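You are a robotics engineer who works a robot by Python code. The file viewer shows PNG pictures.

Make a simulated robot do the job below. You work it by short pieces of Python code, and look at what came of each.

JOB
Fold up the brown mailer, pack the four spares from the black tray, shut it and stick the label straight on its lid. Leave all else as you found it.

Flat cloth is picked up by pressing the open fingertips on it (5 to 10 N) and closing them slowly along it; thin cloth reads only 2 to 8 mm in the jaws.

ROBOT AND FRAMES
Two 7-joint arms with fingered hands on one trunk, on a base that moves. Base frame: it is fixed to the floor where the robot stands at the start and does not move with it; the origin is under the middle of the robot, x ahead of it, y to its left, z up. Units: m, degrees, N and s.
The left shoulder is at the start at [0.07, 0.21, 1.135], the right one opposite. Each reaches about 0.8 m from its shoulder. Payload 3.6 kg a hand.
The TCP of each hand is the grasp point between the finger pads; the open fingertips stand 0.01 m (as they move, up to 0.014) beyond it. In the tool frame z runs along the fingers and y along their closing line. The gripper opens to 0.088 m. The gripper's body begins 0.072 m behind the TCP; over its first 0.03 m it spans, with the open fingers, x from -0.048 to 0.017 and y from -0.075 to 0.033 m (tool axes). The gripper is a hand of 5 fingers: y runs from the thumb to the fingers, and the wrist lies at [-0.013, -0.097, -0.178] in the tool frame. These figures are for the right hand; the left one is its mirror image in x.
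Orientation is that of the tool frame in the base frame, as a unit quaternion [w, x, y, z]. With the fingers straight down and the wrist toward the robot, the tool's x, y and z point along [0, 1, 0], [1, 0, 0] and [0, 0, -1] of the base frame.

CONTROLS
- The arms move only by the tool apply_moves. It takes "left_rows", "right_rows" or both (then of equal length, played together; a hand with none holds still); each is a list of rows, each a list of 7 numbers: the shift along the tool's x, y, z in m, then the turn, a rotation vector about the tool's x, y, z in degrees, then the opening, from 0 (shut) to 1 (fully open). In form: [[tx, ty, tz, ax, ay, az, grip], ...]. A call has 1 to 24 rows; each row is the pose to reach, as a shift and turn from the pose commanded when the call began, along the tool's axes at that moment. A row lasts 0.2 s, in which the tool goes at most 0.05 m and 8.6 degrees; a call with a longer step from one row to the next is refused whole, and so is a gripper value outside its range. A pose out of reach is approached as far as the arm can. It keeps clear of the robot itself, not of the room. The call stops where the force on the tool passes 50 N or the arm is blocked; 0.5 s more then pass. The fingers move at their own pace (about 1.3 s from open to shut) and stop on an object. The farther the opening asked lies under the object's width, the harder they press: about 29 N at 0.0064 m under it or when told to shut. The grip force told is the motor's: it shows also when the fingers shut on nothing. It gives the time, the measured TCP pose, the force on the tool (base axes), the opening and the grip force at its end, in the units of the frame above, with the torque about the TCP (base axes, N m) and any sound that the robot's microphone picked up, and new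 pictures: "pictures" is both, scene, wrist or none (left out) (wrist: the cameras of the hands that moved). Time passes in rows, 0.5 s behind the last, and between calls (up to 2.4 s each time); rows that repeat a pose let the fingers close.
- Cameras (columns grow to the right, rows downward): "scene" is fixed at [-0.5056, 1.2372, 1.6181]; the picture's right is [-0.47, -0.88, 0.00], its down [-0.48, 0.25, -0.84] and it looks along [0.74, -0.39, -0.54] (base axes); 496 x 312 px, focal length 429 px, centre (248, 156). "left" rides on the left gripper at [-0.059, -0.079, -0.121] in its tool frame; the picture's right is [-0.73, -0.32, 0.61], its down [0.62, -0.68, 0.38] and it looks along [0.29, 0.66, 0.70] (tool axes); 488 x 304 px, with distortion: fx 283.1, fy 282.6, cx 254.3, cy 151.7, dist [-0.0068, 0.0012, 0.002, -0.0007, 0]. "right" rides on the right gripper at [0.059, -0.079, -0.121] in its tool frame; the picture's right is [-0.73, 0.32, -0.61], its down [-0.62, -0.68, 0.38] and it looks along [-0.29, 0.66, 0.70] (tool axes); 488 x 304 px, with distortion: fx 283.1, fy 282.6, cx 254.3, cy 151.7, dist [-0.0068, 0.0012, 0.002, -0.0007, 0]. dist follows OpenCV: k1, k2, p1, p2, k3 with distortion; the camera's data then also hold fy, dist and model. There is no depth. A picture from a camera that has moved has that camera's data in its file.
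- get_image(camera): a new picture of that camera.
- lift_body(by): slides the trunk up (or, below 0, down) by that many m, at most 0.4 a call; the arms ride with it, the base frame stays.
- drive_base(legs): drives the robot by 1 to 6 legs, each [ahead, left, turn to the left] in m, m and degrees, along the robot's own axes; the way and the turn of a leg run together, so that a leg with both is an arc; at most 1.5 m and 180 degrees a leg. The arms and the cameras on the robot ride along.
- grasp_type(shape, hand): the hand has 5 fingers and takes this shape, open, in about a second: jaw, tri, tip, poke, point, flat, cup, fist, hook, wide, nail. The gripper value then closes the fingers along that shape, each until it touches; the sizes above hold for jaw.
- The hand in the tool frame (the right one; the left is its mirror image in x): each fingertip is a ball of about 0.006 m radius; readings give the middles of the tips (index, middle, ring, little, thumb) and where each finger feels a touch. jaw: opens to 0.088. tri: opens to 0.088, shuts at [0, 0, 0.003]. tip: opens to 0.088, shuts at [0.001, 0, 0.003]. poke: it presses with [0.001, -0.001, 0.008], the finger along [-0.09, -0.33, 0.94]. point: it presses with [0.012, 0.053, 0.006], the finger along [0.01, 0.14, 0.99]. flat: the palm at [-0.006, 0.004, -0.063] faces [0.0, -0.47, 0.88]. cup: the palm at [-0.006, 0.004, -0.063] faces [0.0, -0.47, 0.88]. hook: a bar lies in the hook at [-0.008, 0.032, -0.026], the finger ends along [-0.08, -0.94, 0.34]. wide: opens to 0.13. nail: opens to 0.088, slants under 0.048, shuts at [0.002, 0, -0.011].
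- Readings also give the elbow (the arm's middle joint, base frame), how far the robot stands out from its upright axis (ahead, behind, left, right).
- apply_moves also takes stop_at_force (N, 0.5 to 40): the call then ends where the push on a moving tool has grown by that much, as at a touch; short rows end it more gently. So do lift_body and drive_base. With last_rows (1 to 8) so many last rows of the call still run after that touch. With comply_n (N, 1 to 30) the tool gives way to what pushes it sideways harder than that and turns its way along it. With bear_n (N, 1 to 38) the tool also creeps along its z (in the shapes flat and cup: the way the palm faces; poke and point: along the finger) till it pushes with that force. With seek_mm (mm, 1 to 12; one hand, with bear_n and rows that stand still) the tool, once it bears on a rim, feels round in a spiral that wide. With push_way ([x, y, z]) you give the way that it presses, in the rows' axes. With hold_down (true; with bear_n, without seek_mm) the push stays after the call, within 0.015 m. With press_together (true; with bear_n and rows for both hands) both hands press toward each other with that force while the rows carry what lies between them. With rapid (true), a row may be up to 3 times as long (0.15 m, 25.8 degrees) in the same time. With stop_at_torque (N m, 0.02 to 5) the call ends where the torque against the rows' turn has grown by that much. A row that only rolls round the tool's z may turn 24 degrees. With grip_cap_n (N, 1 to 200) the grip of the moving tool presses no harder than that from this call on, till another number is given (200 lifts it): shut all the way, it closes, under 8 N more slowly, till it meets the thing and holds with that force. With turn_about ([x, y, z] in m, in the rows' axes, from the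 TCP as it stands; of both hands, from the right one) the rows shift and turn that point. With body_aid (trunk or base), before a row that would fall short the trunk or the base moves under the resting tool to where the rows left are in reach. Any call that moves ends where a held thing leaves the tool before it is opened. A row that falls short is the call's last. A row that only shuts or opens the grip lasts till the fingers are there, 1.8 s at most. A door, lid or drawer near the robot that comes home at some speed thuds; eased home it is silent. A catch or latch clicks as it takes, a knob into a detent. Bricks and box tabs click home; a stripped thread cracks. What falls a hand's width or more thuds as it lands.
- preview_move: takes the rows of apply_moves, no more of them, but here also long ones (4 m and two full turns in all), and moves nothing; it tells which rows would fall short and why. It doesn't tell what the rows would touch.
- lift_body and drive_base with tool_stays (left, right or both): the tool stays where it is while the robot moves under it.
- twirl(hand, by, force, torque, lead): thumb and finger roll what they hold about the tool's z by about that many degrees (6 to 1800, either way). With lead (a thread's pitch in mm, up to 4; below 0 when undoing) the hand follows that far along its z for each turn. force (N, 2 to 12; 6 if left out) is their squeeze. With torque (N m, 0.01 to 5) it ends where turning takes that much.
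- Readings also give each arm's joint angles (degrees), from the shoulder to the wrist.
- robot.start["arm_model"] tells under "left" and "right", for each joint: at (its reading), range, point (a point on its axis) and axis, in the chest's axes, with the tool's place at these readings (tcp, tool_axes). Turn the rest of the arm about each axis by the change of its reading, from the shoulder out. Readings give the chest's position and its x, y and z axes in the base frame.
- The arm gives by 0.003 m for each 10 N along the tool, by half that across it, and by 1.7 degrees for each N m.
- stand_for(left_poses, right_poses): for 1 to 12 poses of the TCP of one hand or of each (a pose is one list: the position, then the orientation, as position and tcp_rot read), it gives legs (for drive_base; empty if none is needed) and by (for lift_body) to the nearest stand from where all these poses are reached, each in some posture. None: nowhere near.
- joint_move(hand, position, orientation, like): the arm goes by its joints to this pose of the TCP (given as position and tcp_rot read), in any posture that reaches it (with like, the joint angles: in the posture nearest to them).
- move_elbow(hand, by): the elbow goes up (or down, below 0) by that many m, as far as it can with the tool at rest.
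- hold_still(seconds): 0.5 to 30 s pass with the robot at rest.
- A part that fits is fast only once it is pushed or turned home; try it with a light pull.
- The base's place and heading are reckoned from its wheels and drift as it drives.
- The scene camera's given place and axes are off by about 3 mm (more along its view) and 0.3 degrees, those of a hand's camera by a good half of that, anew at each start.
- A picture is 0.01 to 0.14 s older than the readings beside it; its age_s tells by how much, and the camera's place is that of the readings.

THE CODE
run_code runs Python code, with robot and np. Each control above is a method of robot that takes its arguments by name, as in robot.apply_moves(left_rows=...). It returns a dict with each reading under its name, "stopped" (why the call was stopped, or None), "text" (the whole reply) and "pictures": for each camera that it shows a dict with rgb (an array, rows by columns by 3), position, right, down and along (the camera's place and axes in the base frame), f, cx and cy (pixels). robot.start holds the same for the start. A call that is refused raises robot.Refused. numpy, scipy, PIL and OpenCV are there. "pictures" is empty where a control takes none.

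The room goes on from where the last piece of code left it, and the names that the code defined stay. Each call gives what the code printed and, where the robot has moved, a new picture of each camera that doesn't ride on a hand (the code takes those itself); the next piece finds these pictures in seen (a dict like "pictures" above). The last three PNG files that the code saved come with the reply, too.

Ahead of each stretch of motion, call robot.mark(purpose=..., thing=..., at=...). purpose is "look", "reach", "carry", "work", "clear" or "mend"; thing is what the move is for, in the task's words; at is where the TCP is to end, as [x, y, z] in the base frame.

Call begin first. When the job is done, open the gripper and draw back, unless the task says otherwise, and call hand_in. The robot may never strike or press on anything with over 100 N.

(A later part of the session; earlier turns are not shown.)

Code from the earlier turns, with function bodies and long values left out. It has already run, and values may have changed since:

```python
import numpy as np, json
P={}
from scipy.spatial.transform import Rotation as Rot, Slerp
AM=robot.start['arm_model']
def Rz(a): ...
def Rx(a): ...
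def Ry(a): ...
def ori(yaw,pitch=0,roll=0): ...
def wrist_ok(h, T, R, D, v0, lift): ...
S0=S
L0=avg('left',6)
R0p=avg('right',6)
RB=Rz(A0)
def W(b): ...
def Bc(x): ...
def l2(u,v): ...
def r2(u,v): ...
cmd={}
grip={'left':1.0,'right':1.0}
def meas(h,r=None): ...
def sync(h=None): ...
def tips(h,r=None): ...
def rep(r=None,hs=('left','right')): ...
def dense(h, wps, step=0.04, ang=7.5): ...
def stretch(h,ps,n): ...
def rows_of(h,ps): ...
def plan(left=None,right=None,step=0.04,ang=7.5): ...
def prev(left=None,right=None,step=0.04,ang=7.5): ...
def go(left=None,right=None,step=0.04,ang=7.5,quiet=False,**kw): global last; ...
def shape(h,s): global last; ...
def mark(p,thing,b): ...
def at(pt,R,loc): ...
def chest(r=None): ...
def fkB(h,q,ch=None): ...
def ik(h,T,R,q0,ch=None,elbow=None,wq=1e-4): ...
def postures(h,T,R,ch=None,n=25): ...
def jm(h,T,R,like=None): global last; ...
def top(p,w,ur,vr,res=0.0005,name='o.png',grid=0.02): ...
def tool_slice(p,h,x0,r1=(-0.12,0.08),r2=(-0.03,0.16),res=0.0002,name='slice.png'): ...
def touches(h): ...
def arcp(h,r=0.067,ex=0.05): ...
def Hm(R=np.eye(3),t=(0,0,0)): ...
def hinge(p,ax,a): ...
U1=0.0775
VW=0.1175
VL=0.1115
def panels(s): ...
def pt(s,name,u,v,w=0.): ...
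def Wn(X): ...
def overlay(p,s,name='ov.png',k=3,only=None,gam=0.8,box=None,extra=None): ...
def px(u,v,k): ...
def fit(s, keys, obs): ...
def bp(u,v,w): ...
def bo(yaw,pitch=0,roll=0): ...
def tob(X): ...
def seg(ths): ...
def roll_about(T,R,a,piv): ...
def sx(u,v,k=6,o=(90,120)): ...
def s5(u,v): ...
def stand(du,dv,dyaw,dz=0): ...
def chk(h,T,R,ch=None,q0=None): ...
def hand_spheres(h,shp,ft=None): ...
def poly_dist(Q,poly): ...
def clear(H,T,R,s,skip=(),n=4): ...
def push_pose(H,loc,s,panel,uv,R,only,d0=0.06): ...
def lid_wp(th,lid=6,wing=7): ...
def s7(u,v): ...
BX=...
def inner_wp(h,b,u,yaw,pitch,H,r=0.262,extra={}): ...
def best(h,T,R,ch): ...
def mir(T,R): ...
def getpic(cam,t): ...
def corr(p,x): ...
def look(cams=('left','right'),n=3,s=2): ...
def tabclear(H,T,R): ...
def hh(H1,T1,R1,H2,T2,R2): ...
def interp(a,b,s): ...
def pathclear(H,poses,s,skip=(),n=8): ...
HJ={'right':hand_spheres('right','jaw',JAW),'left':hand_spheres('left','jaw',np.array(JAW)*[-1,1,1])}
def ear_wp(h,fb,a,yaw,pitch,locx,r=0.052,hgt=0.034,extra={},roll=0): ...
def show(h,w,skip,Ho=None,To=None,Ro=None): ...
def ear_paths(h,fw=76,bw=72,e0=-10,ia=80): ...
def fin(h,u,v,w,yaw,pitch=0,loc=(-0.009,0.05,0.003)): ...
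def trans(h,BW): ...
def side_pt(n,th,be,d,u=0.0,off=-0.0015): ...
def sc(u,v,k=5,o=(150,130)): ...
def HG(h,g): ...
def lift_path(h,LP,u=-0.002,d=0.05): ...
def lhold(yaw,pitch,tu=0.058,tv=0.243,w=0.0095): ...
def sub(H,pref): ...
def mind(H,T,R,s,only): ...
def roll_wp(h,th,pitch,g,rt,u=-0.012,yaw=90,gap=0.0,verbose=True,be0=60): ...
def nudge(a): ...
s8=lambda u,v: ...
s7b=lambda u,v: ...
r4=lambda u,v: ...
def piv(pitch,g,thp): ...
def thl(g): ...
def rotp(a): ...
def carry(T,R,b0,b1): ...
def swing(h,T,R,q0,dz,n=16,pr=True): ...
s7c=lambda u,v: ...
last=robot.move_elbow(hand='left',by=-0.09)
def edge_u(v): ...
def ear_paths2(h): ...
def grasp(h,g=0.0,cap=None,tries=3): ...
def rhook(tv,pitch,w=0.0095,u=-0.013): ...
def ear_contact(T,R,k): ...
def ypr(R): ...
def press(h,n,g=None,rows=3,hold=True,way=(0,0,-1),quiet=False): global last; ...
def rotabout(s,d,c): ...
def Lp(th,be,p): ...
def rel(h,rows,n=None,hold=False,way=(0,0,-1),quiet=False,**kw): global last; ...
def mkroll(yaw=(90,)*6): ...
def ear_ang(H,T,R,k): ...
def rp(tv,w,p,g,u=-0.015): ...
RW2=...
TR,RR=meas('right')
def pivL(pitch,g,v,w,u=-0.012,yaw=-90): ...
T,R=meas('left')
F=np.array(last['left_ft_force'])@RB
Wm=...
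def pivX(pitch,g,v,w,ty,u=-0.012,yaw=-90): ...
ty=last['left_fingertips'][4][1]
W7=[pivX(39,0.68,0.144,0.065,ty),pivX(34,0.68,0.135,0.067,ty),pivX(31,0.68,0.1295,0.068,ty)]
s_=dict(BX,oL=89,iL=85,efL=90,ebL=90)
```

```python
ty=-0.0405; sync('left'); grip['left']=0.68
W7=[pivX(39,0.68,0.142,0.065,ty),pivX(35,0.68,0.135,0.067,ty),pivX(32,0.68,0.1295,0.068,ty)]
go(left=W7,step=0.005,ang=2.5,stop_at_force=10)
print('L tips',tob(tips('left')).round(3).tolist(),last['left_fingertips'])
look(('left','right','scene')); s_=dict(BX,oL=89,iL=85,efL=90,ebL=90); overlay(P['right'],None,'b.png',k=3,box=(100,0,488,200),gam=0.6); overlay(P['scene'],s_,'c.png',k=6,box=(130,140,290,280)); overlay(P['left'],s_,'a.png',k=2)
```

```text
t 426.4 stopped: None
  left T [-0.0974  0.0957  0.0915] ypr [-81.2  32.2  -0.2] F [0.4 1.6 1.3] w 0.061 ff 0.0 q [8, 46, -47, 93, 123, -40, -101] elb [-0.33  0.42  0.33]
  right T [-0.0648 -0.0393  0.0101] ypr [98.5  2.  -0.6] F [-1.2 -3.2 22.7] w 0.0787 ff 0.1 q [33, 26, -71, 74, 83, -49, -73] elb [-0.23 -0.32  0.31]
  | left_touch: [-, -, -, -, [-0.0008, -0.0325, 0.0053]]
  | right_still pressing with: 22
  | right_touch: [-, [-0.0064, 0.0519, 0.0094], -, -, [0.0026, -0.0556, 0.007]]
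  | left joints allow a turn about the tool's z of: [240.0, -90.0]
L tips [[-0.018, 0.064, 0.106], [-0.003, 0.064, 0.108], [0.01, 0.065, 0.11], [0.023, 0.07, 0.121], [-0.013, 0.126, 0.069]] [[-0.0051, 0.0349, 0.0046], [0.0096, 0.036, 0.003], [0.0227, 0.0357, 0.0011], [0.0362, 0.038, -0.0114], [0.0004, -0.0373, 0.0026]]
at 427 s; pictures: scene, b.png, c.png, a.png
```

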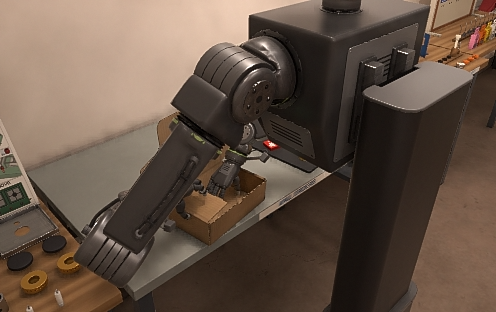

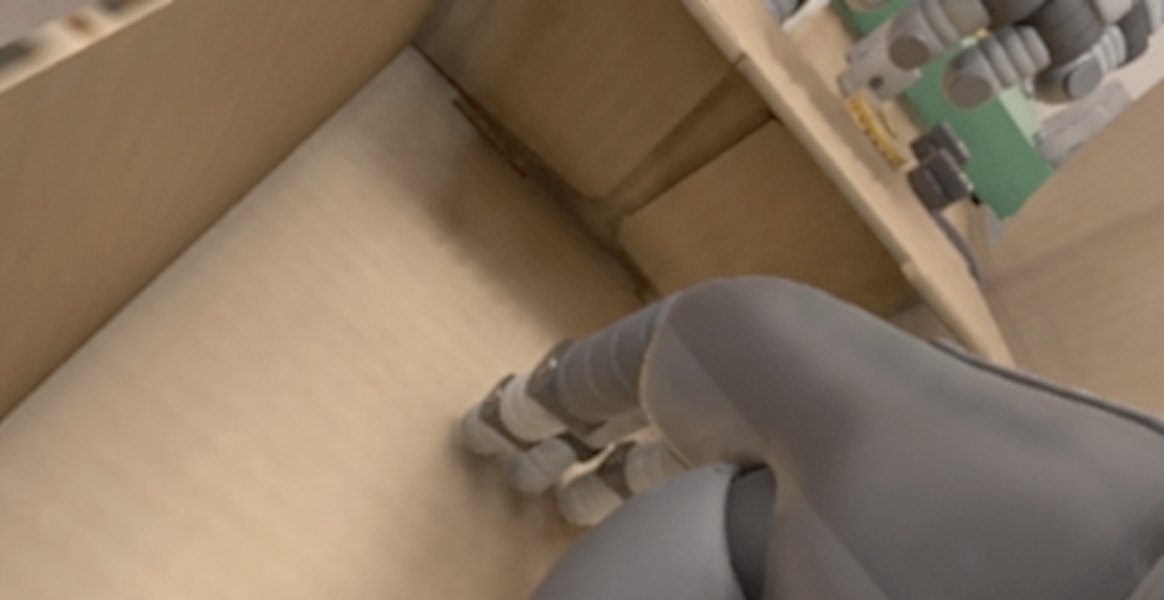

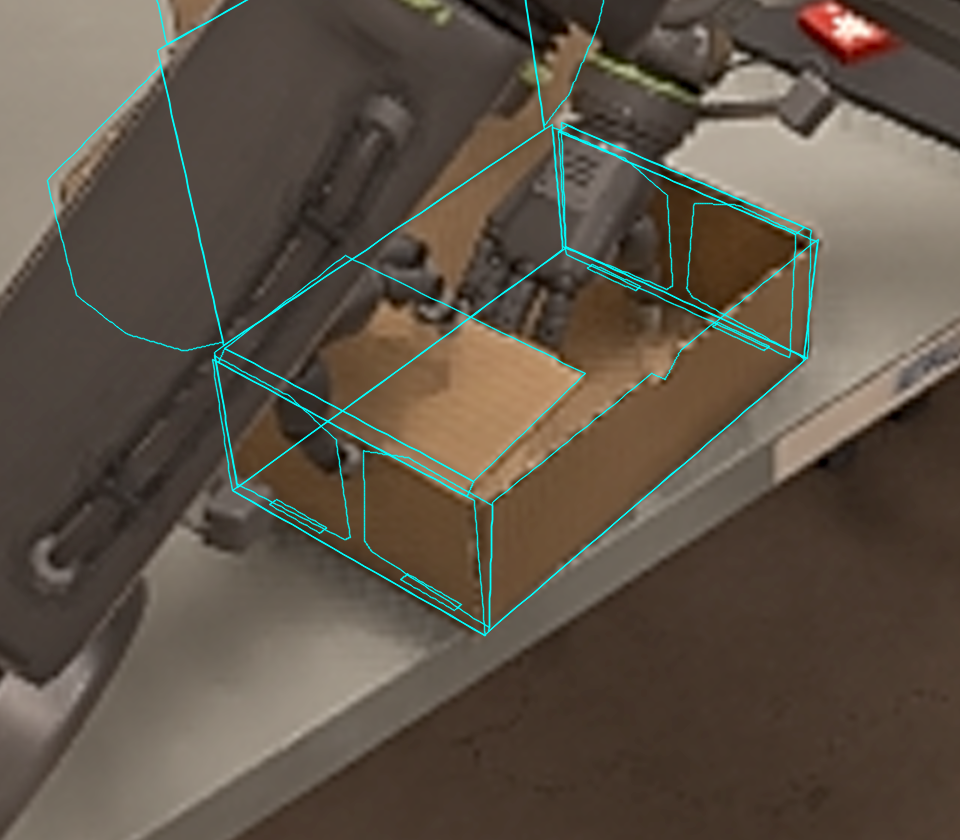

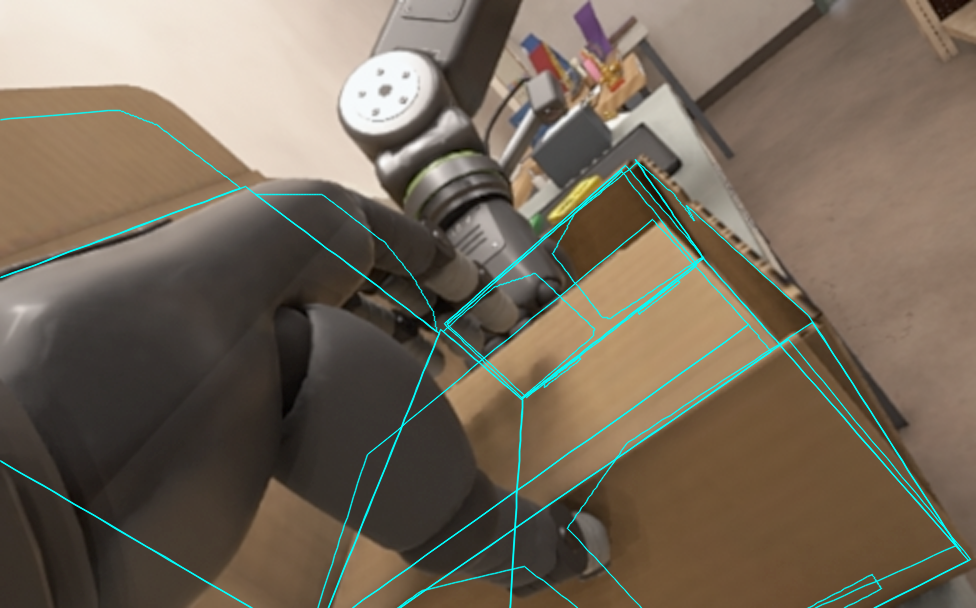

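```python
R_=P['right']; oR_=(100,0)
obs=[(R_,sc(413,46,3,oR_),'base',(-U1,VW)),(R_,sc(454,100,3,oR_),'base',(-0.057,0.1147)),(R_,sc(525,176,3,oR_),'base',(-0.025,0.1147)),(R_,sc(636,291,3,oR_),'base',(0.025,0.1147))]
s4=fit(dict(BX,oL=89,iL=85),['u','v'],obs)
obs=[(R_,sc(598,197,3,oR_),'efL',(-0.083,0.191)),(R_,sc(736,60,3,oR_),'efL',(-0.138,0.191)),(R_,sc(621,220,3,oR_),'ebL',(0.083,0.191)),(R_,sc(776,119,3,oR_),'ebL',(0.138,0.191))]
s4=fit(s4,['efL','ebL','front','back'],obs)
overlay(P['right'],s4,'b.png',k=4,box=(220,0,460,130),gam=0.6,only=['base','efL','ebL','slotfL','slotbL','oL'])
```

```text
{'u': -0.0672, 'v': 0.0023} res [-2.  -0.3  0.3  0.3  1.7  0.7  0.4 -0.9]
{'efL': 86.457, 'ebL': 90.7751, 'front': 86.62, 'back': 86.495} res [ 1.5 -0.6  2.4  1.3 -0.7  1.2  0.7 -1.5]
at 427 s; pictures: b.png
```

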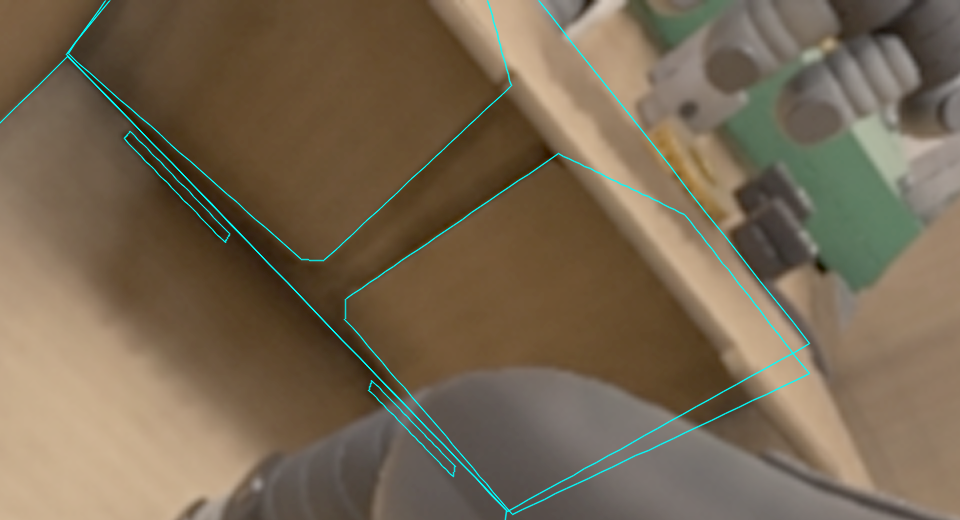

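```python
BX.update(u=-0.0685,v=0.0025,oL=89.5,efL=89,ebL=90,back=88)
def beta_of(T,R,g):
    Hf=sub(HG('left',g),('f','palm'))
    for be in np.arange(195,60,-1.):
        c=mind(Hf,T,R,dict(BX,iL=be),('iL','sL'))
        if c[0]<0 and be<185: return be,c[2],c[1],round(abs(c[3][1])-0.2055,3)
SW=[pivL(30,0.68,0.127,0.054),pivL(27,0.67,0.1275,0.04),pivL(18,0.61,0.1275,0.036),pivL(10,0.55,0.1275,0.033),pivL(4,0.47,0.1275,0.031),pivL(1,0.37,0.1275,0.029),pivL(1,0.27,0.1275,0.028)]
for T,R,g in SW: print(tob(T).round(3),g,beta_of(T,R,g),mind(sub(HG('left',g),('th','palm')),T,R,dict(BX,iL=170),('oL','sL'))[:3],hh(HG('left',g),T,R,HJ['right'],*meas('right'))[0],mind(HG('left',g),T,R,BX,('lid','wL','front','back'))[:3])
prev(left=SW,step=0.01)
```

```text
[-0.012  0.095  0.075] 0.68 (np.float64(98.0), 'f1_1.0', 'iL', 0.055) (-0.0062, 'oL', 'th_1.0') 0.0513 (0.0521, 'lid', 'f3_1.0')
[-0.012  0.095  0.059] 0.67 (np.float64(115.0), 'f0_1.0', 'iL', 0.057) (-0.0054, 'oL', 'th_1.0') 0.0426 (0.0503, 'back', 'f3_1.0')
[-0.012  0.095  0.049] 0.61 (np.float64(129.0), 'f0_1.0', 'iL', 0.062) (-0.005, 'oL', 'th_1.0') 0.04 (0.0497, 'back', 'f3_0.8')
[-0.012  0.097  0.04 ] 0.55 (np.float64(140.0), 'f0_1.0', 'iL', 0.066) (-0.0045, 'oL', 'th_1.0') 0.0385 (0.0492, 'back', 'f3_0.6')
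[-0.012  0.1    0.035] 0.47 (np.float64(149.0), 'f0_1.0', 'iL', 0.068) (-0.0039, 'oL', 'th_1.0') 0.0391 (0.0488, 'back', 'f3_0.4')
[-0.012  0.104  0.031] 0.37 (np.float64(158.0), 'f0_1.0', 'iL', 0.066) (-0.0035, 'oL', 'th_1.0') 0.0427 (0.0485, 'back', 'f3_0.4')
[-0.012  0.108  0.03 ] 0.27 (np.float64(166.0), 'f0_1.0', 'iL', 0.062) (-0.0033, 'oL', 'th_1.0') 0.0488 (0.0484, 'back', 'f3_0.2')
11 rows; every row is in reach
left fingertips at the last pose, as now bent (base frame): [[0.335, 0.928, 0.847], [0.348, 0.933, 0.848], [0.36, 0.939, 0.851], [0.373, 0.943, 0.863], [0.309, 0.996, 0.847]]
at 429 s; pictures: scene
```

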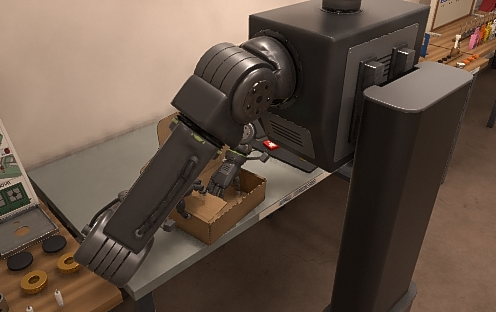

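```python
SW=[pivL(30,0.68,0.127,0.054),pivL(27,0.67,0.1278,0.04),pivL(18,0.61,0.128,0.036),pivL(10,0.55,0.128,0.033),pivL(4,0.47,0.128,0.031),pivL(1,0.37,0.128,0.029),pivL(1,0.27,0.128,0.028)]
sync('left')
mark('work','mailer left wall (roll in)',SW[-1][0])
go(left=SW[:2],step=0.005,ang=2.5,stop_at_force=12)
print('L tips',tob(tips('left')).round(3).tolist())
if not last['stopped']:
    go(left=SW[2:],step=0.004,ang=2.5,stop_at_force=14)
    print('L tips',tob(tips('left')).round(3).tolist())
look(('left','right','scene')); s_=dict(BX,iL=166); overlay(P['right'],s_,'b.png',k=3,box=(100,0,488,200),gam=0.6); overlay(P['scene'],s_,'c.png',k=6,box=(130,140,290,280)); overlay(P['left'],s_,'a.png',k=2)
```

```text
t 431.2 stopped: None
  left T [-0.093   0.0974  0.06  ] ypr [-81.6  26.9   0.2] F [0.2 2.2 3.4] w 0.056 ff 1.1 q [10, 43, -50, 88, 118, -39, -98] elb [-0.32  0.41  0.32]
  right T [-0.0652 -0.0395  0.0102] ypr [98.5  2.1 -0.5] F [-1.3 -4.1 23.9] w 0.0791 ff 0.0 q [33, 26, -71, 74, 83, -49, -73] elb [-0.23 -0.32  0.31]
  | left_touch: [[-0.0049, 0.0315, 0.0088], [0.0101, 0.0304, 0.0071], [0.0225, 0.027, 0.0042], -, [0.0003, -0.0286, 0.0047]]
  | right_still pressing with: 22
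  | right_touch: [-, [-0.007, 0.0523, 0.0099], -, -, [0.002, -0.0557, 0.0059]]
  | left joints allow a turn about the tool's z of: [230.0, -90.0]
L tips [[-0.015, 0.065, 0.072], [-0.002, 0.066, 0.073], [0.012, 0.071, 0.073], [0.026, 0.075, 0.084], [-0.01, 0.127, 0.043]]
t 434.9 stopped: None
  left T [-0.0946  0.1087  0.0328] ypr [-81.6   0.6   0.1] F [0.  3.3 6.5] w 0.0239 ff 14.0 q [28, 46, -73, 96, 72, -35, -45] elb [-0.26  0.41  0.35]
  right T [-0.065  -0.0394  0.0101] ypr [98.6  1.9 -0.5] F [-1.1 -4.1 22.3] w 0.0789 ff 0.1 q [33, 26, -71, 74, 83, -49, -73] elb [-0.23 -0.32  0.31]
  | left_touch: [[-0.005, 0.0138, 0.0043], [0.0107, 0.0136, 0.004], [0.0238, 0.0139, 0.0012], -, [0.0004, -0.011, 0.0009]]
  | right_still pressing with: 22
  | right_touch: [-, [-0.0068, 0.0518, 0.0094], -, -, [0.0029, -0.0553, 0.0059]]
  | left joints allow a turn about the tool's z of: [190.0, -130.0]
L tips [[-0.015, 0.091, 0.03], [-0.0, 0.091, 0.03], [0.013, 0.091, 0.033], [0.025, 0.092, 0.043], [-0.009, 0.123, 0.031]]
at 436 s; pictures: scene, b.png, c.png, a.png
```

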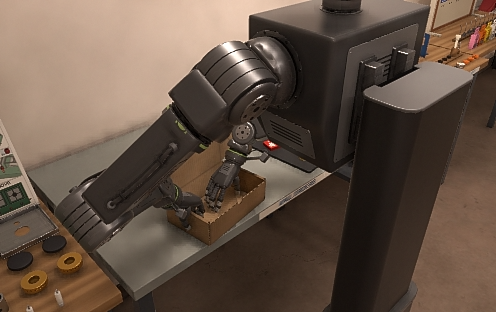

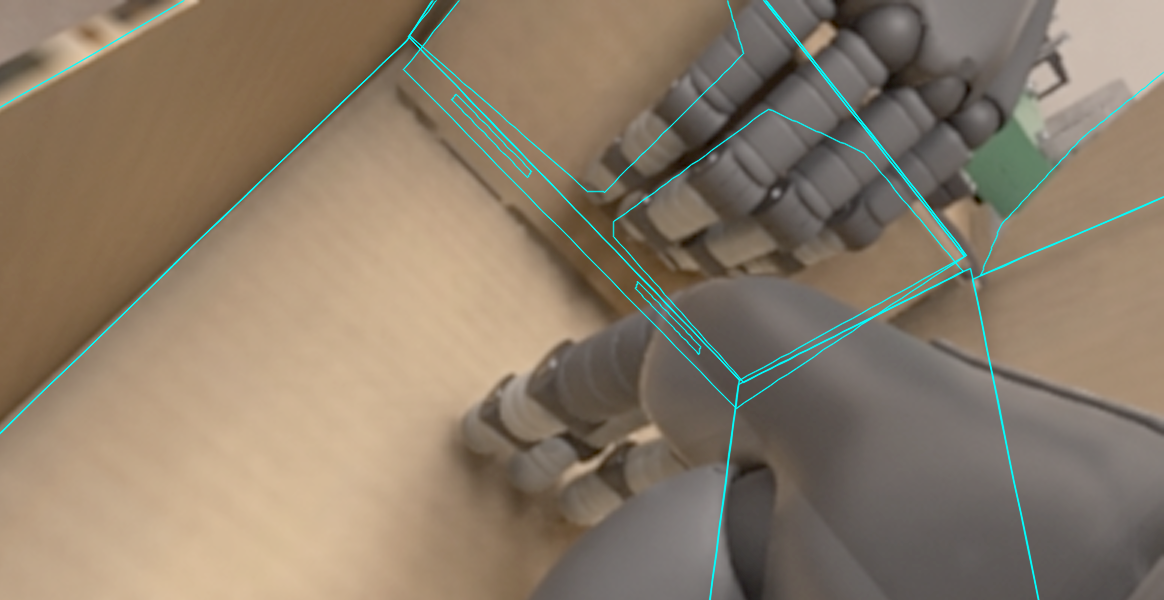

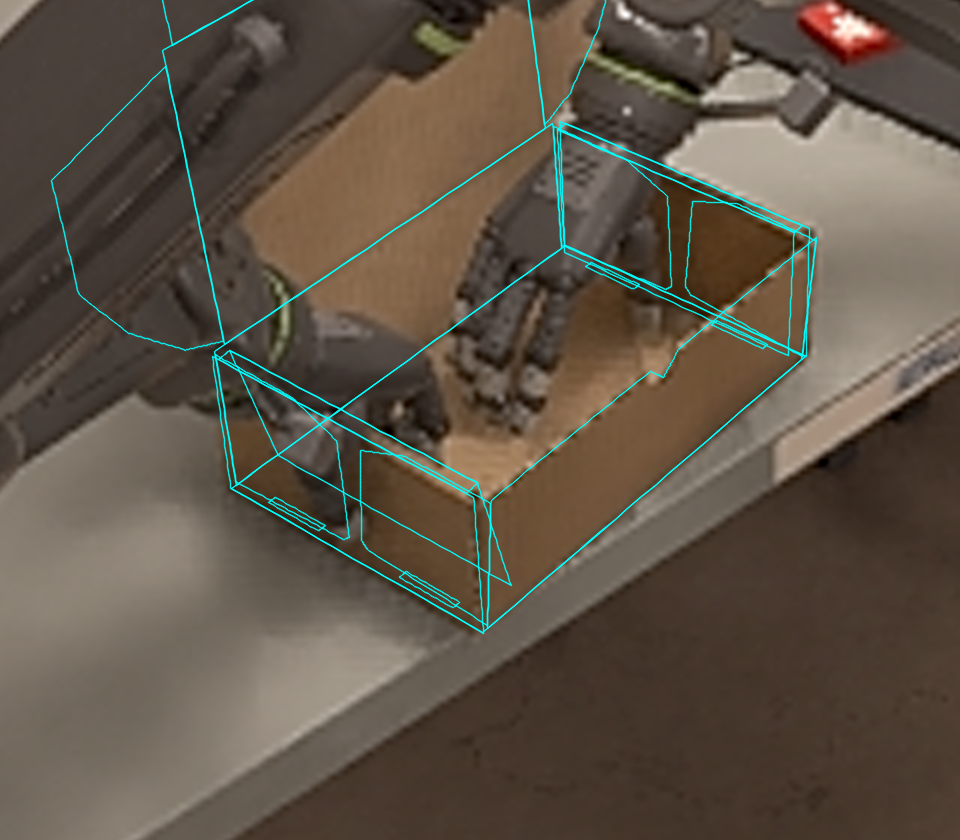

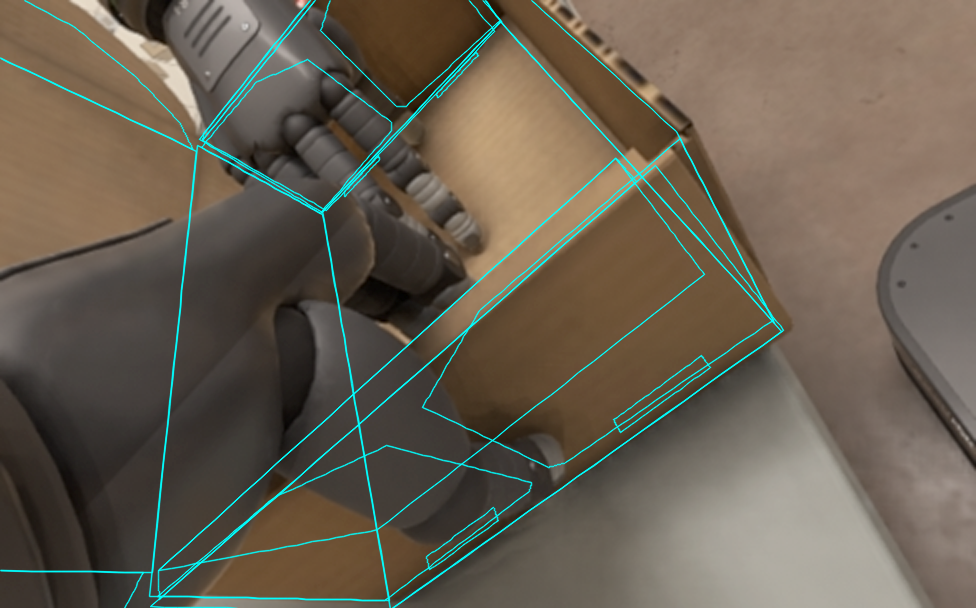

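```python
T,R=meas('left'); F=np.array(last['left_ft_force'])@RB; cmd['left']=(T-R@((R.T@F)*np.array([0.00015,0.00015,0.0003])),R)
SQ=[(bp(-0.012,0.113,0.029),bo(-90,4),0.17),(bp(-0.012,0.1175,0.028),bo(-90,7),0.05),(bp(-0.012,0.119,0.028),bo(-90,8),0.0)]
mark('work','mailer left wall (press tabs home)',SQ[-1][0])
go(left=SQ,step=0.0025,ang=1.5)
print('L tips',tob(tips('left')).round(3).tolist())
```

```text
t 437.5 stopped: None
  left T [-0.0955  0.117   0.0302] ypr [-81.5   8.8   0.3] F [ 4.7 -3.5  9.5] w 0.0192 ff 29.2 q [24, 48, -70, 93, 91, -30, -67] elb [-0.28  0.42  0.34]
  right T [-0.065  -0.0397  0.0101] ypr [98.6  1.8 -0.5] F [-1.7 -1.5 23.3] w 0.0789 ff 0.1 q [33, 26, -71, 74, 82, -49, -73] elb [-0.23 -0.32  0.31]
  | left_touch: [[-0.0061, 0.012, 0.0021], [0.0089, 0.012, 0.0016], [0.0224, 0.0126, -0.0008], [0.0354, 0.0133, -0.01], [0.0007, -0.0045, 0.0002]]
  | right_still pressing with: 22
  | right_touch: [-, [-0.0065, 0.0533, 0.0089], -, -, [0.003, -0.0562, 0.0062]]
  | left joints allow a turn about the tool's z of: [210.0, -10.0]
L tips [[-0.016, 0.102, 0.03], [-0.001, 0.101, 0.031], [0.013, 0.102, 0.034], [0.026, 0.103, 0.043], [-0.01, 0.126, 0.029]]
at 437 s; pictures: scene
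```

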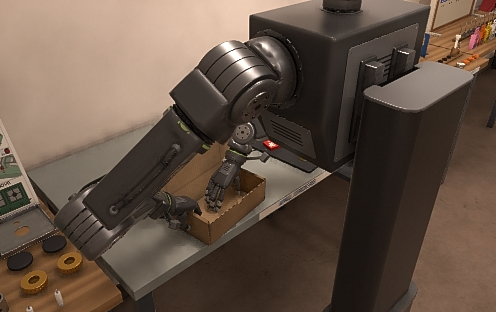

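```python
look(('left','right','scene')); s_=dict(BX,iL=176); overlay(P['right'],s_,'b.png',k=4,box=(200,0,460,150),gam=0.6,only=['slotfL','slotbL']); overlay(P['scene'],None,'c.png',k=6,box=(130,140,290,280)); overlay(P['left'],s_,'a.png',k=2)
print(last['text'])
```

```text
t: 437.5
left_position: [0.323, 0.9706, 0.8502]
left_tcp_rot: [0.074, 0.974, 0.215, 0.019]
left_ft_force: [5.5, -2.0, 9.5]
left_torque: [0.04, -0.07, -0.1]
left_grip_width: 0.0192
left_finger_force: 29.2
left_shape: jaw
left_fingertips: [[-0.0059, 0.0148, 0.0027], [0.0088, 0.0157, 0.0021], [0.0231, 0.0158, -0.0011], [0.0358, 0.0163, -0.0105], [-0.0001, -0.0085, -0.0002]]
left_touch: [[-0.0061, 0.012, 0.0021], [0.0089, 0.012, 0.0016], [0.0224, 0.0126, -0.0008], [0.0354, 0.0133, -0.01], [0.0007, -0.0045, 0.0002]]
left_joint angles: [23.7, 47.6, -69.8, 92.8, 91.4, -29.6, -66.8]
left_elbow: [0.0608, 1.2093, 1.1646]
right_position: [0.3966, 0.8289, 0.8301]
right_tcp_rot: [0.001, -0.217, 0.976, 0.016]
right_ft_force: [-1.2, -1.9, 23.3]
right_still pressing with: 22
right_torque: [0.13, 0.02, 0.02]
right_grip_width: 0.0789
right_finger_force: 0.1
right_shape: jaw
right_fingertips: [[0.0051, 0.0492, 0.0024], [-0.009, 0.0504, 0.0024], [-0.023, 0.0498, 0.0], [-0.0356, 0.0474, -0.0171], [0.0009, -0.0499, 0.0001]]
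right_touch: [-, [-0.0065, 0.0533, 0.0089], -, -, [0.003, -0.0562, 0.0062]]
right_joint angles: [32.8, 25.6, -71.0, 74.2, 82.5, -48.8, -72.7]
right_elbow: [0.3162, 0.5132, 1.1331]
left joints allow a turn about the tool's z of: [210.0, -10.0]
trunk travel left (down, up): [-0.906, 0.034]
robot x, y, heading: [0.0095, 0.7619, 14.6]
stands out: [0.475, 0.267, 0.492, 0.394]
chest position: [0.0082, 0.7601, 1.37]
chest axes: [[0.9659, 0.2589, 0.0002], [-0.2589, 0.9659, 0.0006], [0.0, -0.0006, 1.0]]
at 440 s; pictures: b.png, c.png, a.png
```

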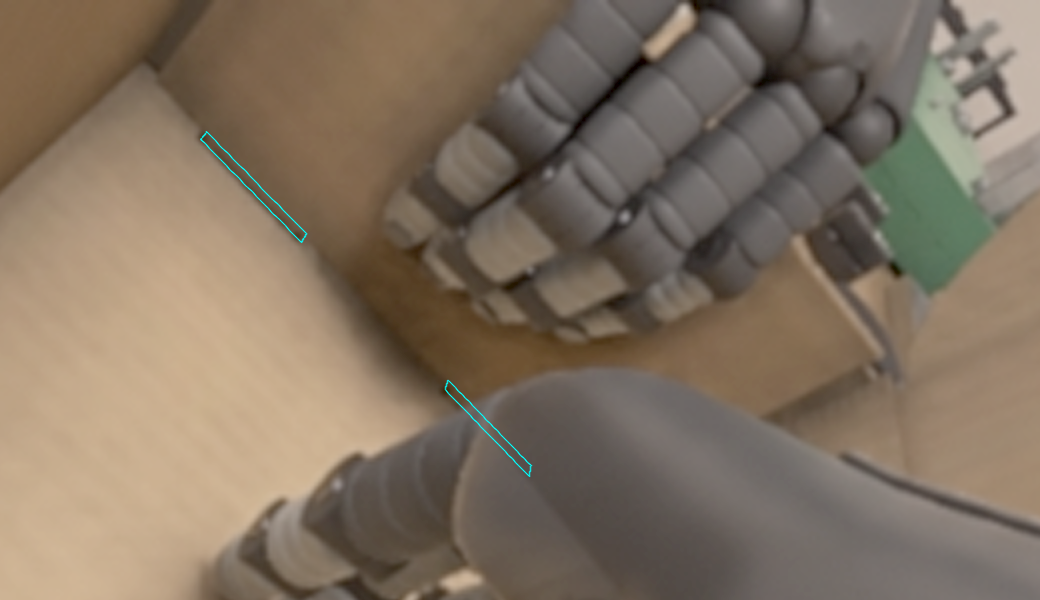

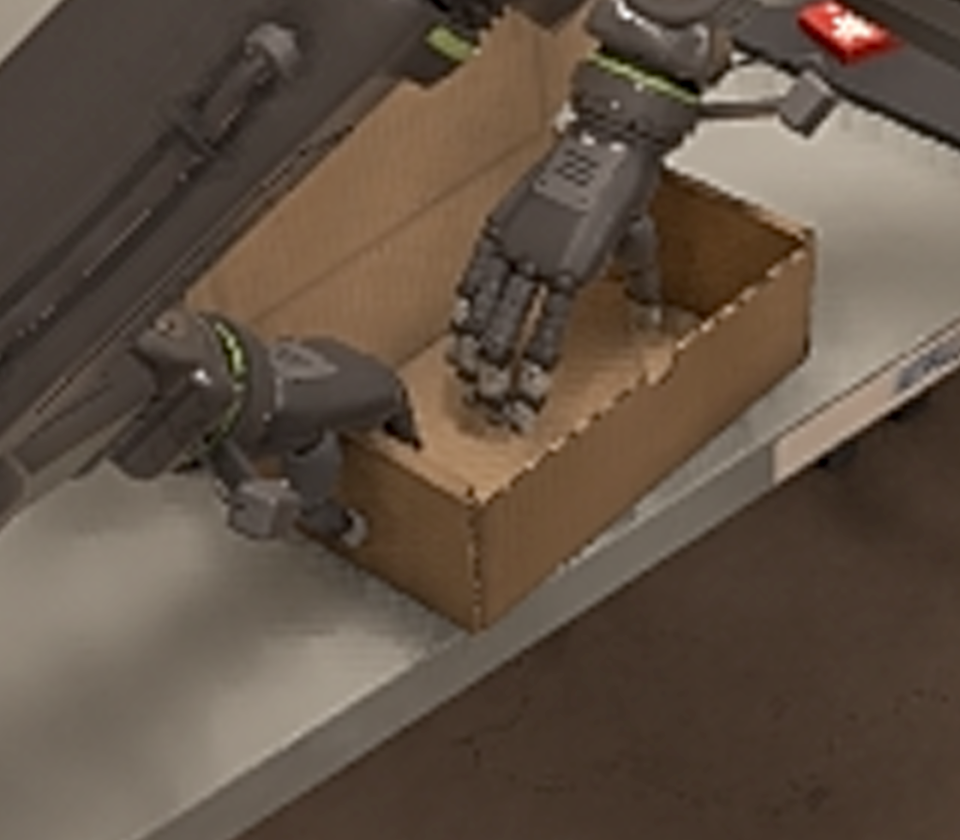

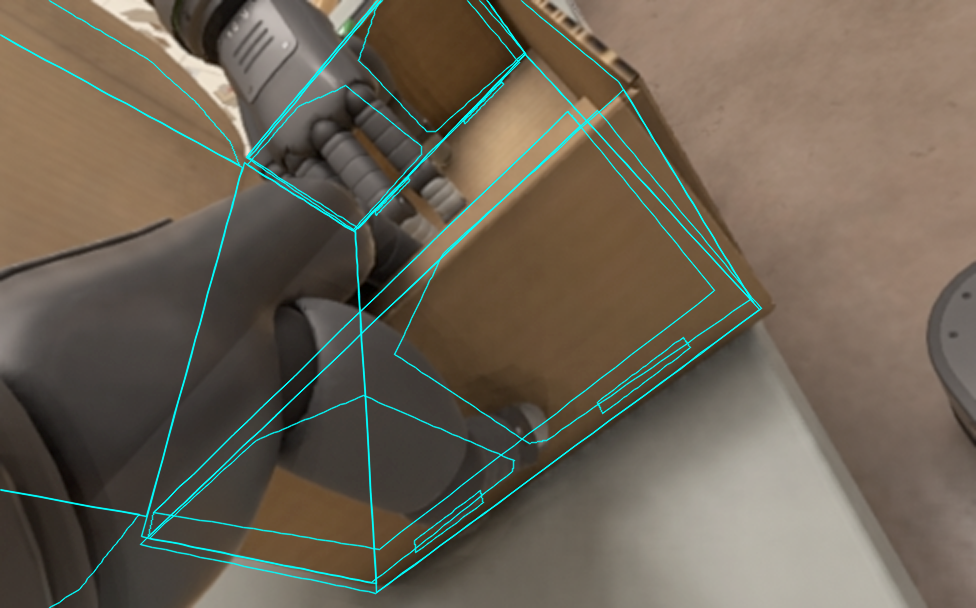

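```python
last=robot.hold_still(seconds=0.5); rep(last); print('L tips',tob(tips('left')).round(3).tolist())
```

```text
t 442.6 stopped: None
  left T [-0.0962  0.1192  0.0292] ypr [-81.8   8.    0.1] F [2.5 0.1 7.7] w 0.0116 ff 29.0 q [24, 48, -70, 93, 91, -30, -66] elb [-0.27  0.42  0.35]
  right T [-0.0649 -0.0394  0.0102] ypr [98.6  1.9 -0.5] F [-0.8 -2.6 22.3] w 0.0794 ff 0.2 q [33, 26, -71, 74, 83, -49, -73] elb [-0.23 -0.32  0.31]
  | left_mean force: [2.39, 0.51, 7.63]
  | left_touch: [[-0.0027, 0.0073, 0.0015], [0.0088, 0.0076, 0.0024], [0.023, 0.0073, -0.003], [0.0373, 0.0089, -0.0112], [0.0006, -0.0033, 0.0009]]
  | right_mean force: [-0.71, -2.52, 22.2]
  | right_still pressing with: 22
  | right_touch: [-, [-0.0068, 0.053, 0.0096], -, -, [0.0031, -0.0549, 0.0056]]
L tips [[-0.013, 0.109, 0.029], [-0.0, 0.108, 0.029], [0.013, 0.108, 0.031], [0.027, 0.108, 0.042], [-0.009, 0.126, 0.028]]
at 443 s; pictures: scene
```

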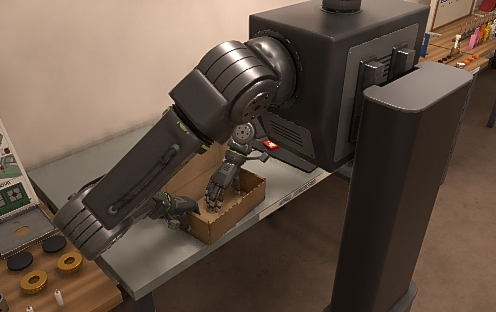

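```python
T,R=meas('left'); F=np.array(last['left_ft_force'])@RB; cmd['left']=(T-R@((R.T@F)*np.array([0.00015,0.00015,0.0003])),R)
b=tob(cmd['left'][0]); print(b)
SQ=[(bp(b[0],b[1]+0.001,b[2]-0.001),bo(-90,5),0.0),(bp(b[0],b[1]+0.0015,b[2]-0.002),bo(-90,1),0.0),(bp(b[0],b[1]+0.0015,b[2]-0.002),bo(-90,0),0.0)]
go(left=SQ,step=0.001,ang=1.0)
print('L tips',tob(tips('left')).round(3).tolist())
look(('left','right')); overlay(P['right'],dict(BX,iL=180),'b.png',k=4,box=(200,0,460,150),gam=0.6,only=['slotfL','slotbL'])
```

```text
[-0.01040366  0.11944003  0.02691891]
t 447.0 stopped: None
  left T [-0.096   0.1192  0.0297] ypr [-81.3   0.7  -0. ] F [ 2.9 -5.  10.1] w 0.0086 ff 29.3 q [28, 47, -73, 96, 73, -34, -47] elb [-0.26  0.42  0.35]
  right T [-0.0646 -0.0396  0.0104] ypr [98.6  1.9 -0.4] F [-0.6 -1.1 22.5] w 0.0796 ff 0.0 q [33, 26, -71, 74, 83, -49, -73] elb [-0.23 -0.32  0.31]
  | left_touch: [[-0.0055, 0.0072, 0.0027], [0.0086, 0.0063, 0.0037], [0.0234, 0.0067, -0.0011], [0.0362, 0.0082, -0.0116], [-0.0001, -0.0027, 0.001]]
  | right_still pressing with: 22
  | right_touch: [-, [-0.007, 0.0532, 0.01], -, -, [0.0023, -0.0551, 0.0055]]
  | left joints allow a turn about the tool's z of: [190.0, -130.0]
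  | heard: click, click
L tips [[-0.017, 0.109, 0.027], [-0.001, 0.109, 0.027], [0.013, 0.108, 0.03], [0.026, 0.109, 0.041], [-0.01, 0.126, 0.029]]
at 447 s; pictures: scene, left.png, right.png, b.png
```

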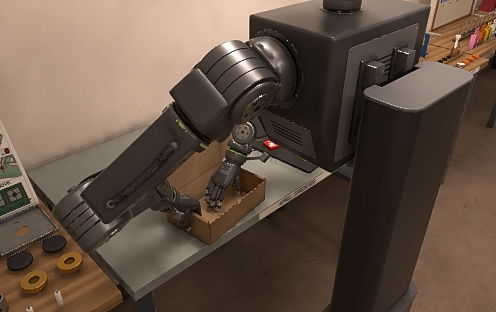

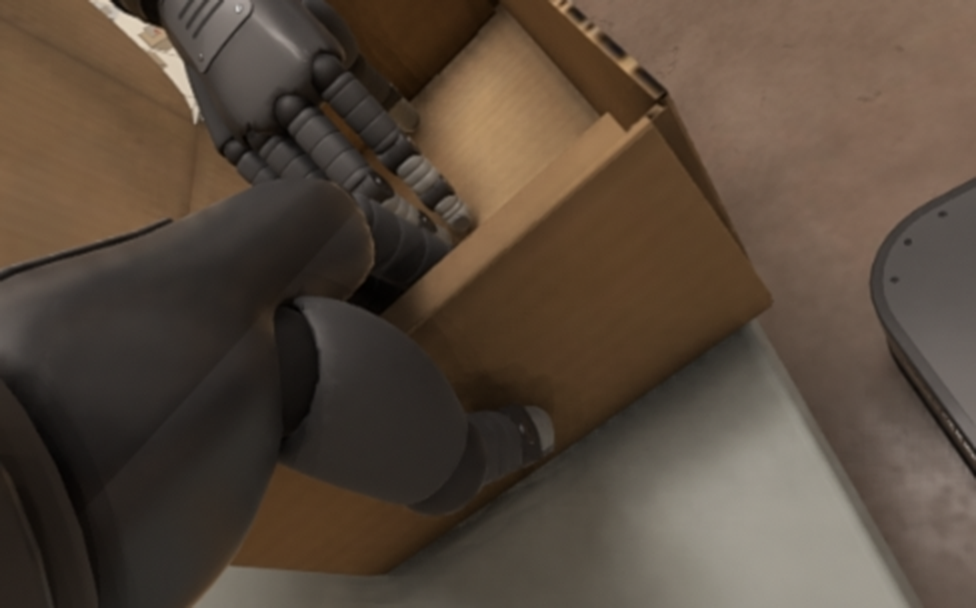

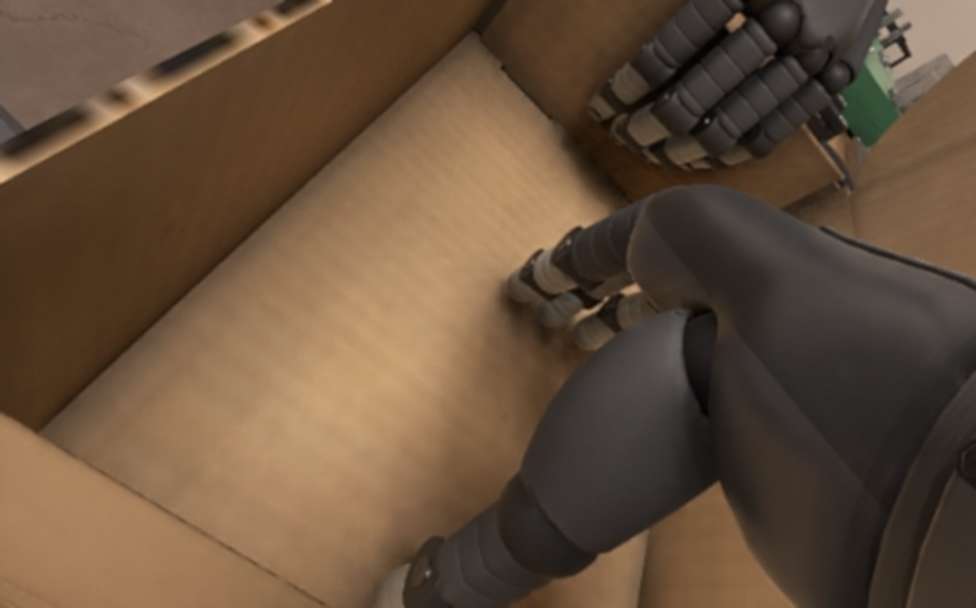

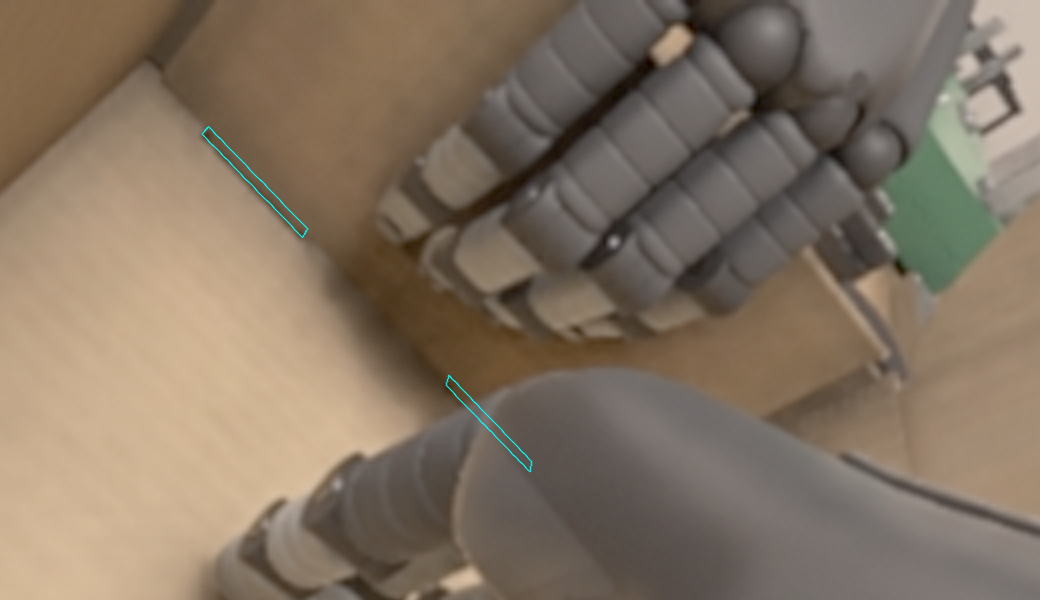

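```python
BX.update(oL=90,iL=180,efL=90,ebL=90,front=87,back=88,u=-0.0700,v=0.003)
def wing_pose(h,s,gam=30,eps=0,dl=0,r=0.25,d=0.053):
    n_,sg=('wL',1) if h=='left' else ('wR',-1)
    M=panels(s)[n_][0]; e1=M[:3,0]; e2=sg*M[:3,1]; n=M[:3,2]
    g=np.radians(gam); z=-(np.cos(g)*e1+np.sin(g)*e2); R=np.column_stack([np.cross(n,z),n,z])
    R=Rot.from_rotvec(np.radians(eps)*sg*e1).as_matrix()@R@Rx(dl)
    p=(M@np.array([r,sg*(VL+d),-0.0015,1.]))[:3]
    return at(p,R,[0,0,0.003]),R
```

```text
at 447 s; pictures: none, as the robot has not moved
```

```python
c0,Rc=chest(); print(c0,fkB('left',last['left_joint angles'])[2][:4].round(3))
def margin(h,q):
    rg=np.array(AM[h]['range']); return min((q-rg[:,0]).min(),(rg[:,1]-q).min())
def track(h,poses,q0,ch,pr=True):
    q=np.array(q0,float); out=[]
    for T,R in poses:
        q,e,el=ik(h,T,R,q,ch,wq=2e-4); out.append((q,e,el))
        if pr: print('    ',q.round().astype(int).tolist(),round(e,4),el.round(2),'T',T.round(3))
    return out
def wseq(h,b,gam,dl):
    n='wL' if h=='left' else 'wR'
    st=[(0,0,35),(25,0,22),(50,0,10),(75,0,0),(98,0,-8),(98,15,-8),(98,30,-8),(98,45,-8)]
    return [wing_pose(h,dict(b,**{n:w,'lid':ph}),gam,e,dl) for w,ph,e in st]
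for ub in (-0.04,):
  for dz in (0,-0.12):
    for gam,dl in ((30,0),(30,15),(20,0)):
        b=dict(BX,u=ub,v=0.0,yaw=0); ch=(c0+[0,0,dz],Rc)
        ps=wseq('left',b,gam,dl)
        print('u',ub,'dz',dz,'gam',gam,'dl',dl, 'ypr0',ypr(ps[0][1]).round(0),'ypr4',ypr(ps[4][1]).round(0))
        o=track('left',ps[4::-1],[20,50,-60,100,80,-40,-60],ch,pr=False); track('left',[ps[i] for i in (0,2,4,5,6,7)],o[-1][0],ch)
```

```text
[-0.45693687  0.00354485  0.5507    ] [[-0.386  0.142  0.551]
 [-0.384  0.21   0.551]
 [-0.353  0.277  0.496]
 [-0.265  0.412  0.352]]
u -0.04 dz 0 gam 30 dl 0 ypr0 [-144.    2.   29.] ypr4 [-90.   0.  28.]
     [50, 42, -64, 71, 112, -80, -137] 0.0 [-0.18  0.39  0.41] T [0.044 0.166 0.178]
     [41, 54, -64, 99, 103, -51, -106] 0.0 [-0.24  0.44  0.41] T [0.003 0.147 0.179]
     [21, 47, -47, 116, 53, -48, -50] 0.0 [-0.28  0.42  0.35] T [-0.011  0.106  0.18 ]
     [4, 47, -42, 121, 31, -35, -50] 0.0 [-0.34  0.42  0.33] T [-0.035  0.106  0.163]
     [-12, 41, -35, 118, 13, -18, -57] 0.0 [-0.41  0.4   0.31] T [-0.053  0.106  0.141]
     [-21, 32, -30, 107, 3, 4, -68] 0.0 [-0.45  0.36  0.29] T [-0.066  0.106  0.115]
u -0.04 dz 0 gam 30 dl 15 ypr0 [-144.  -13.   29.] ypr4 [-90. -15.  28.]
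     [40, 45, -52, 89, 91, -72, -123] 0.0 [-0.22  0.41  0.38] T [0.044 0.165 0.178]
     [27, 49, -47, 110, 70, -59, -84] 0.0 [-0.26  0.43  0.37] T [0.002 0.147 0.179]
     [17, 35, -42, 119, 32, -70, -43] 0.0 [-0.28  0.37  0.31] T [-0.011  0.105  0.18 ]
     [3, 37, -42, 124, 9, -56, -40] 0.0 [-0.34  0.38  0.3 ] T [-0.034  0.105  0.163]
     [-13, 32, -38, 121, -17, -36, -38] 0.0 [-0.42  0.36  0.28] T [-0.053  0.105  0.141]
     [-29, 13, -21, 109, -34, -4, -48] 0.0 [-0.5   0.27  0.27] T [-0.066  0.105  0.115]
u -0.04 dz 0 gam 20 dl 0 ypr0 [-144.    2.   19.] ypr4 [-90.   0.  18.]
     [61, 39, -80, 68, 116, -80, -131] 0.0 [-0.15  0.38  0.43] T [0.045 0.165 0.178]
     [56, 52, -81, 94, 109, -54, -100] 0.0 [-0.2   0.43  0.44] T [0.003 0.147 0.18 ]
     [44, 52, -72, 111, 68, -42, -42] 0.0 [-0.22  0.43  0.41] T [-0.01   0.106  0.18 ]
     [28, 55, -65, 120, 37, -34, -34] 0.0 [-0.27  0.44  0.38] T [-0.034  0.106  0.164]
     [5, 51, -52, 120, 9, -25, -32] 0.0 [-0.34  0.43  0.34] T [-0.053  0.106  0.142]
     [-15, 39, -36, 112, -10, -9, -42] 0.0 [-0.42  0.39  0.3 ] T [-0.066  0.106  0.115]
u -0.04 dz -0.12 gam 30 dl 0 ypr0 [-144.    2.   29.] ypr4 [-90.   0.  28.]
     [69, 50, -75, 84, 124, -80, -126] 0.0 [-0.17  0.42  0.36] T [0.044 0.166 0.178]
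     [66, 63, -77, 111, 113, -53, -95] 0.0 [-0.22  0.47  0.37] T [0.003 0.147 0.179]
     [54, 60, -68, 128, 63, -48, -31] 0.0 [-0.23  0.46  0.34] T [-0.011  0.106  0.18 ]
     [39, 63, -65, 138, 31, -42, -22] 0.0 [-0.27  0.47  0.31] T [-0.035  0.106  0.163]
     [17, 62, -59, 139, -5, -36, -14] 0.0 [-0.31  0.47  0.28] T [-0.053  0.106  0.141]
     [-8, 54, -45, 132, -41, -23, -8] 0.0 [-0.39  0.45  0.23] T [-0.066  0.106  0.115]
u -0.04 dz -0.12 gam 30 dl 15 ypr0 [-144.  -13.   29.] ypr4 [-90. -15.  28.]
     [51, 50, -51, 99, 98, -80, -110] 0.0 [-0.2   0.43  0.31] T [0.044 0.165 0.178]
     [43, 56, -48, 120, 80, -68, -72] 0.0 [-0.23  0.45  0.31] T [0.002 0.147 0.179]
     [41, 44, -50, 130, 48, -80, -27] 0.0 [-0.21  0.4   0.27] T [-0.011  0.105  0.18 ]
     [30, 48, -54, 140, 22, -72, -23] 0.0 [-0.25  0.42  0.25] T [-0.034  0.105  0.163]
     [15, 50, -59, 142, -11, -62, -19] 0.0 [-0.31  0.43  0.23] T [-0.053  0.105  0.141]
     [4, 49, -63, 134, -46, -51, -6] 0.0 [-0.35  0.43  0.21] T [-0.066  0.105  0.115]
u -0.04 dz -0.12 gam 20 dl 0 ypr0 [-144.    2.   19.] ypr4 [-90.   0.  18.]
     [83, 46, -95, 80, 130, -80, -123] 0.0 [-0.15  0.41  0.4 ] T [0.045 0.165 0.178]
     [85, 58, -98, 105, 122, -55, -93] 0.0 [-0.19  0.45  0.41] T [0.003 0.147 0.18 ]
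     [81, 59, -95, 122, 81, -41, -31] 0.0 [-0.2   0.45  0.4 ] T [-0.01   0.106  0.18 ]
     [67, 64, -91, 134, 45, -38, -15] 0.0 [-0.23  0.47  0.37] T [-0.034  0.106  0.164]
     [48, 66, -85, 139, 6, -38, -3] 0.0 [-0.26  0.48  0.33] T [-0.053  0.106  0.142]
     [29, 64, -82, 136, -34, -37, 10] 0.0 [-0.29  0.47  0.29] T [-0.066  0.106  0.115]
at 447 s; pictures: none, as the robot has not moved
```

```python
print(L0.keys(), Bc(L0['position']), Bc(R0p['position']), Bc(S0['position']))
overlay(L0,None,'a.png',k=3); overlay(R0p,None,'b.png',k=3); overlay(S0,None,'c.png',k=3)
```

```text
dict_keys(['position', 'right', 'down', 'along', 'f', 'cx', 'cy', 'fy', 'dist', 'model', 'age_s', 'rgb']) [-0.3599842  -0.47218292  0.3428    ] [-0.234508  -0.7693802  0.345    ] [-0.81469063  0.60736924  0.7981    ]
at 447 s; pictures: a.png, b.png, c.png
```

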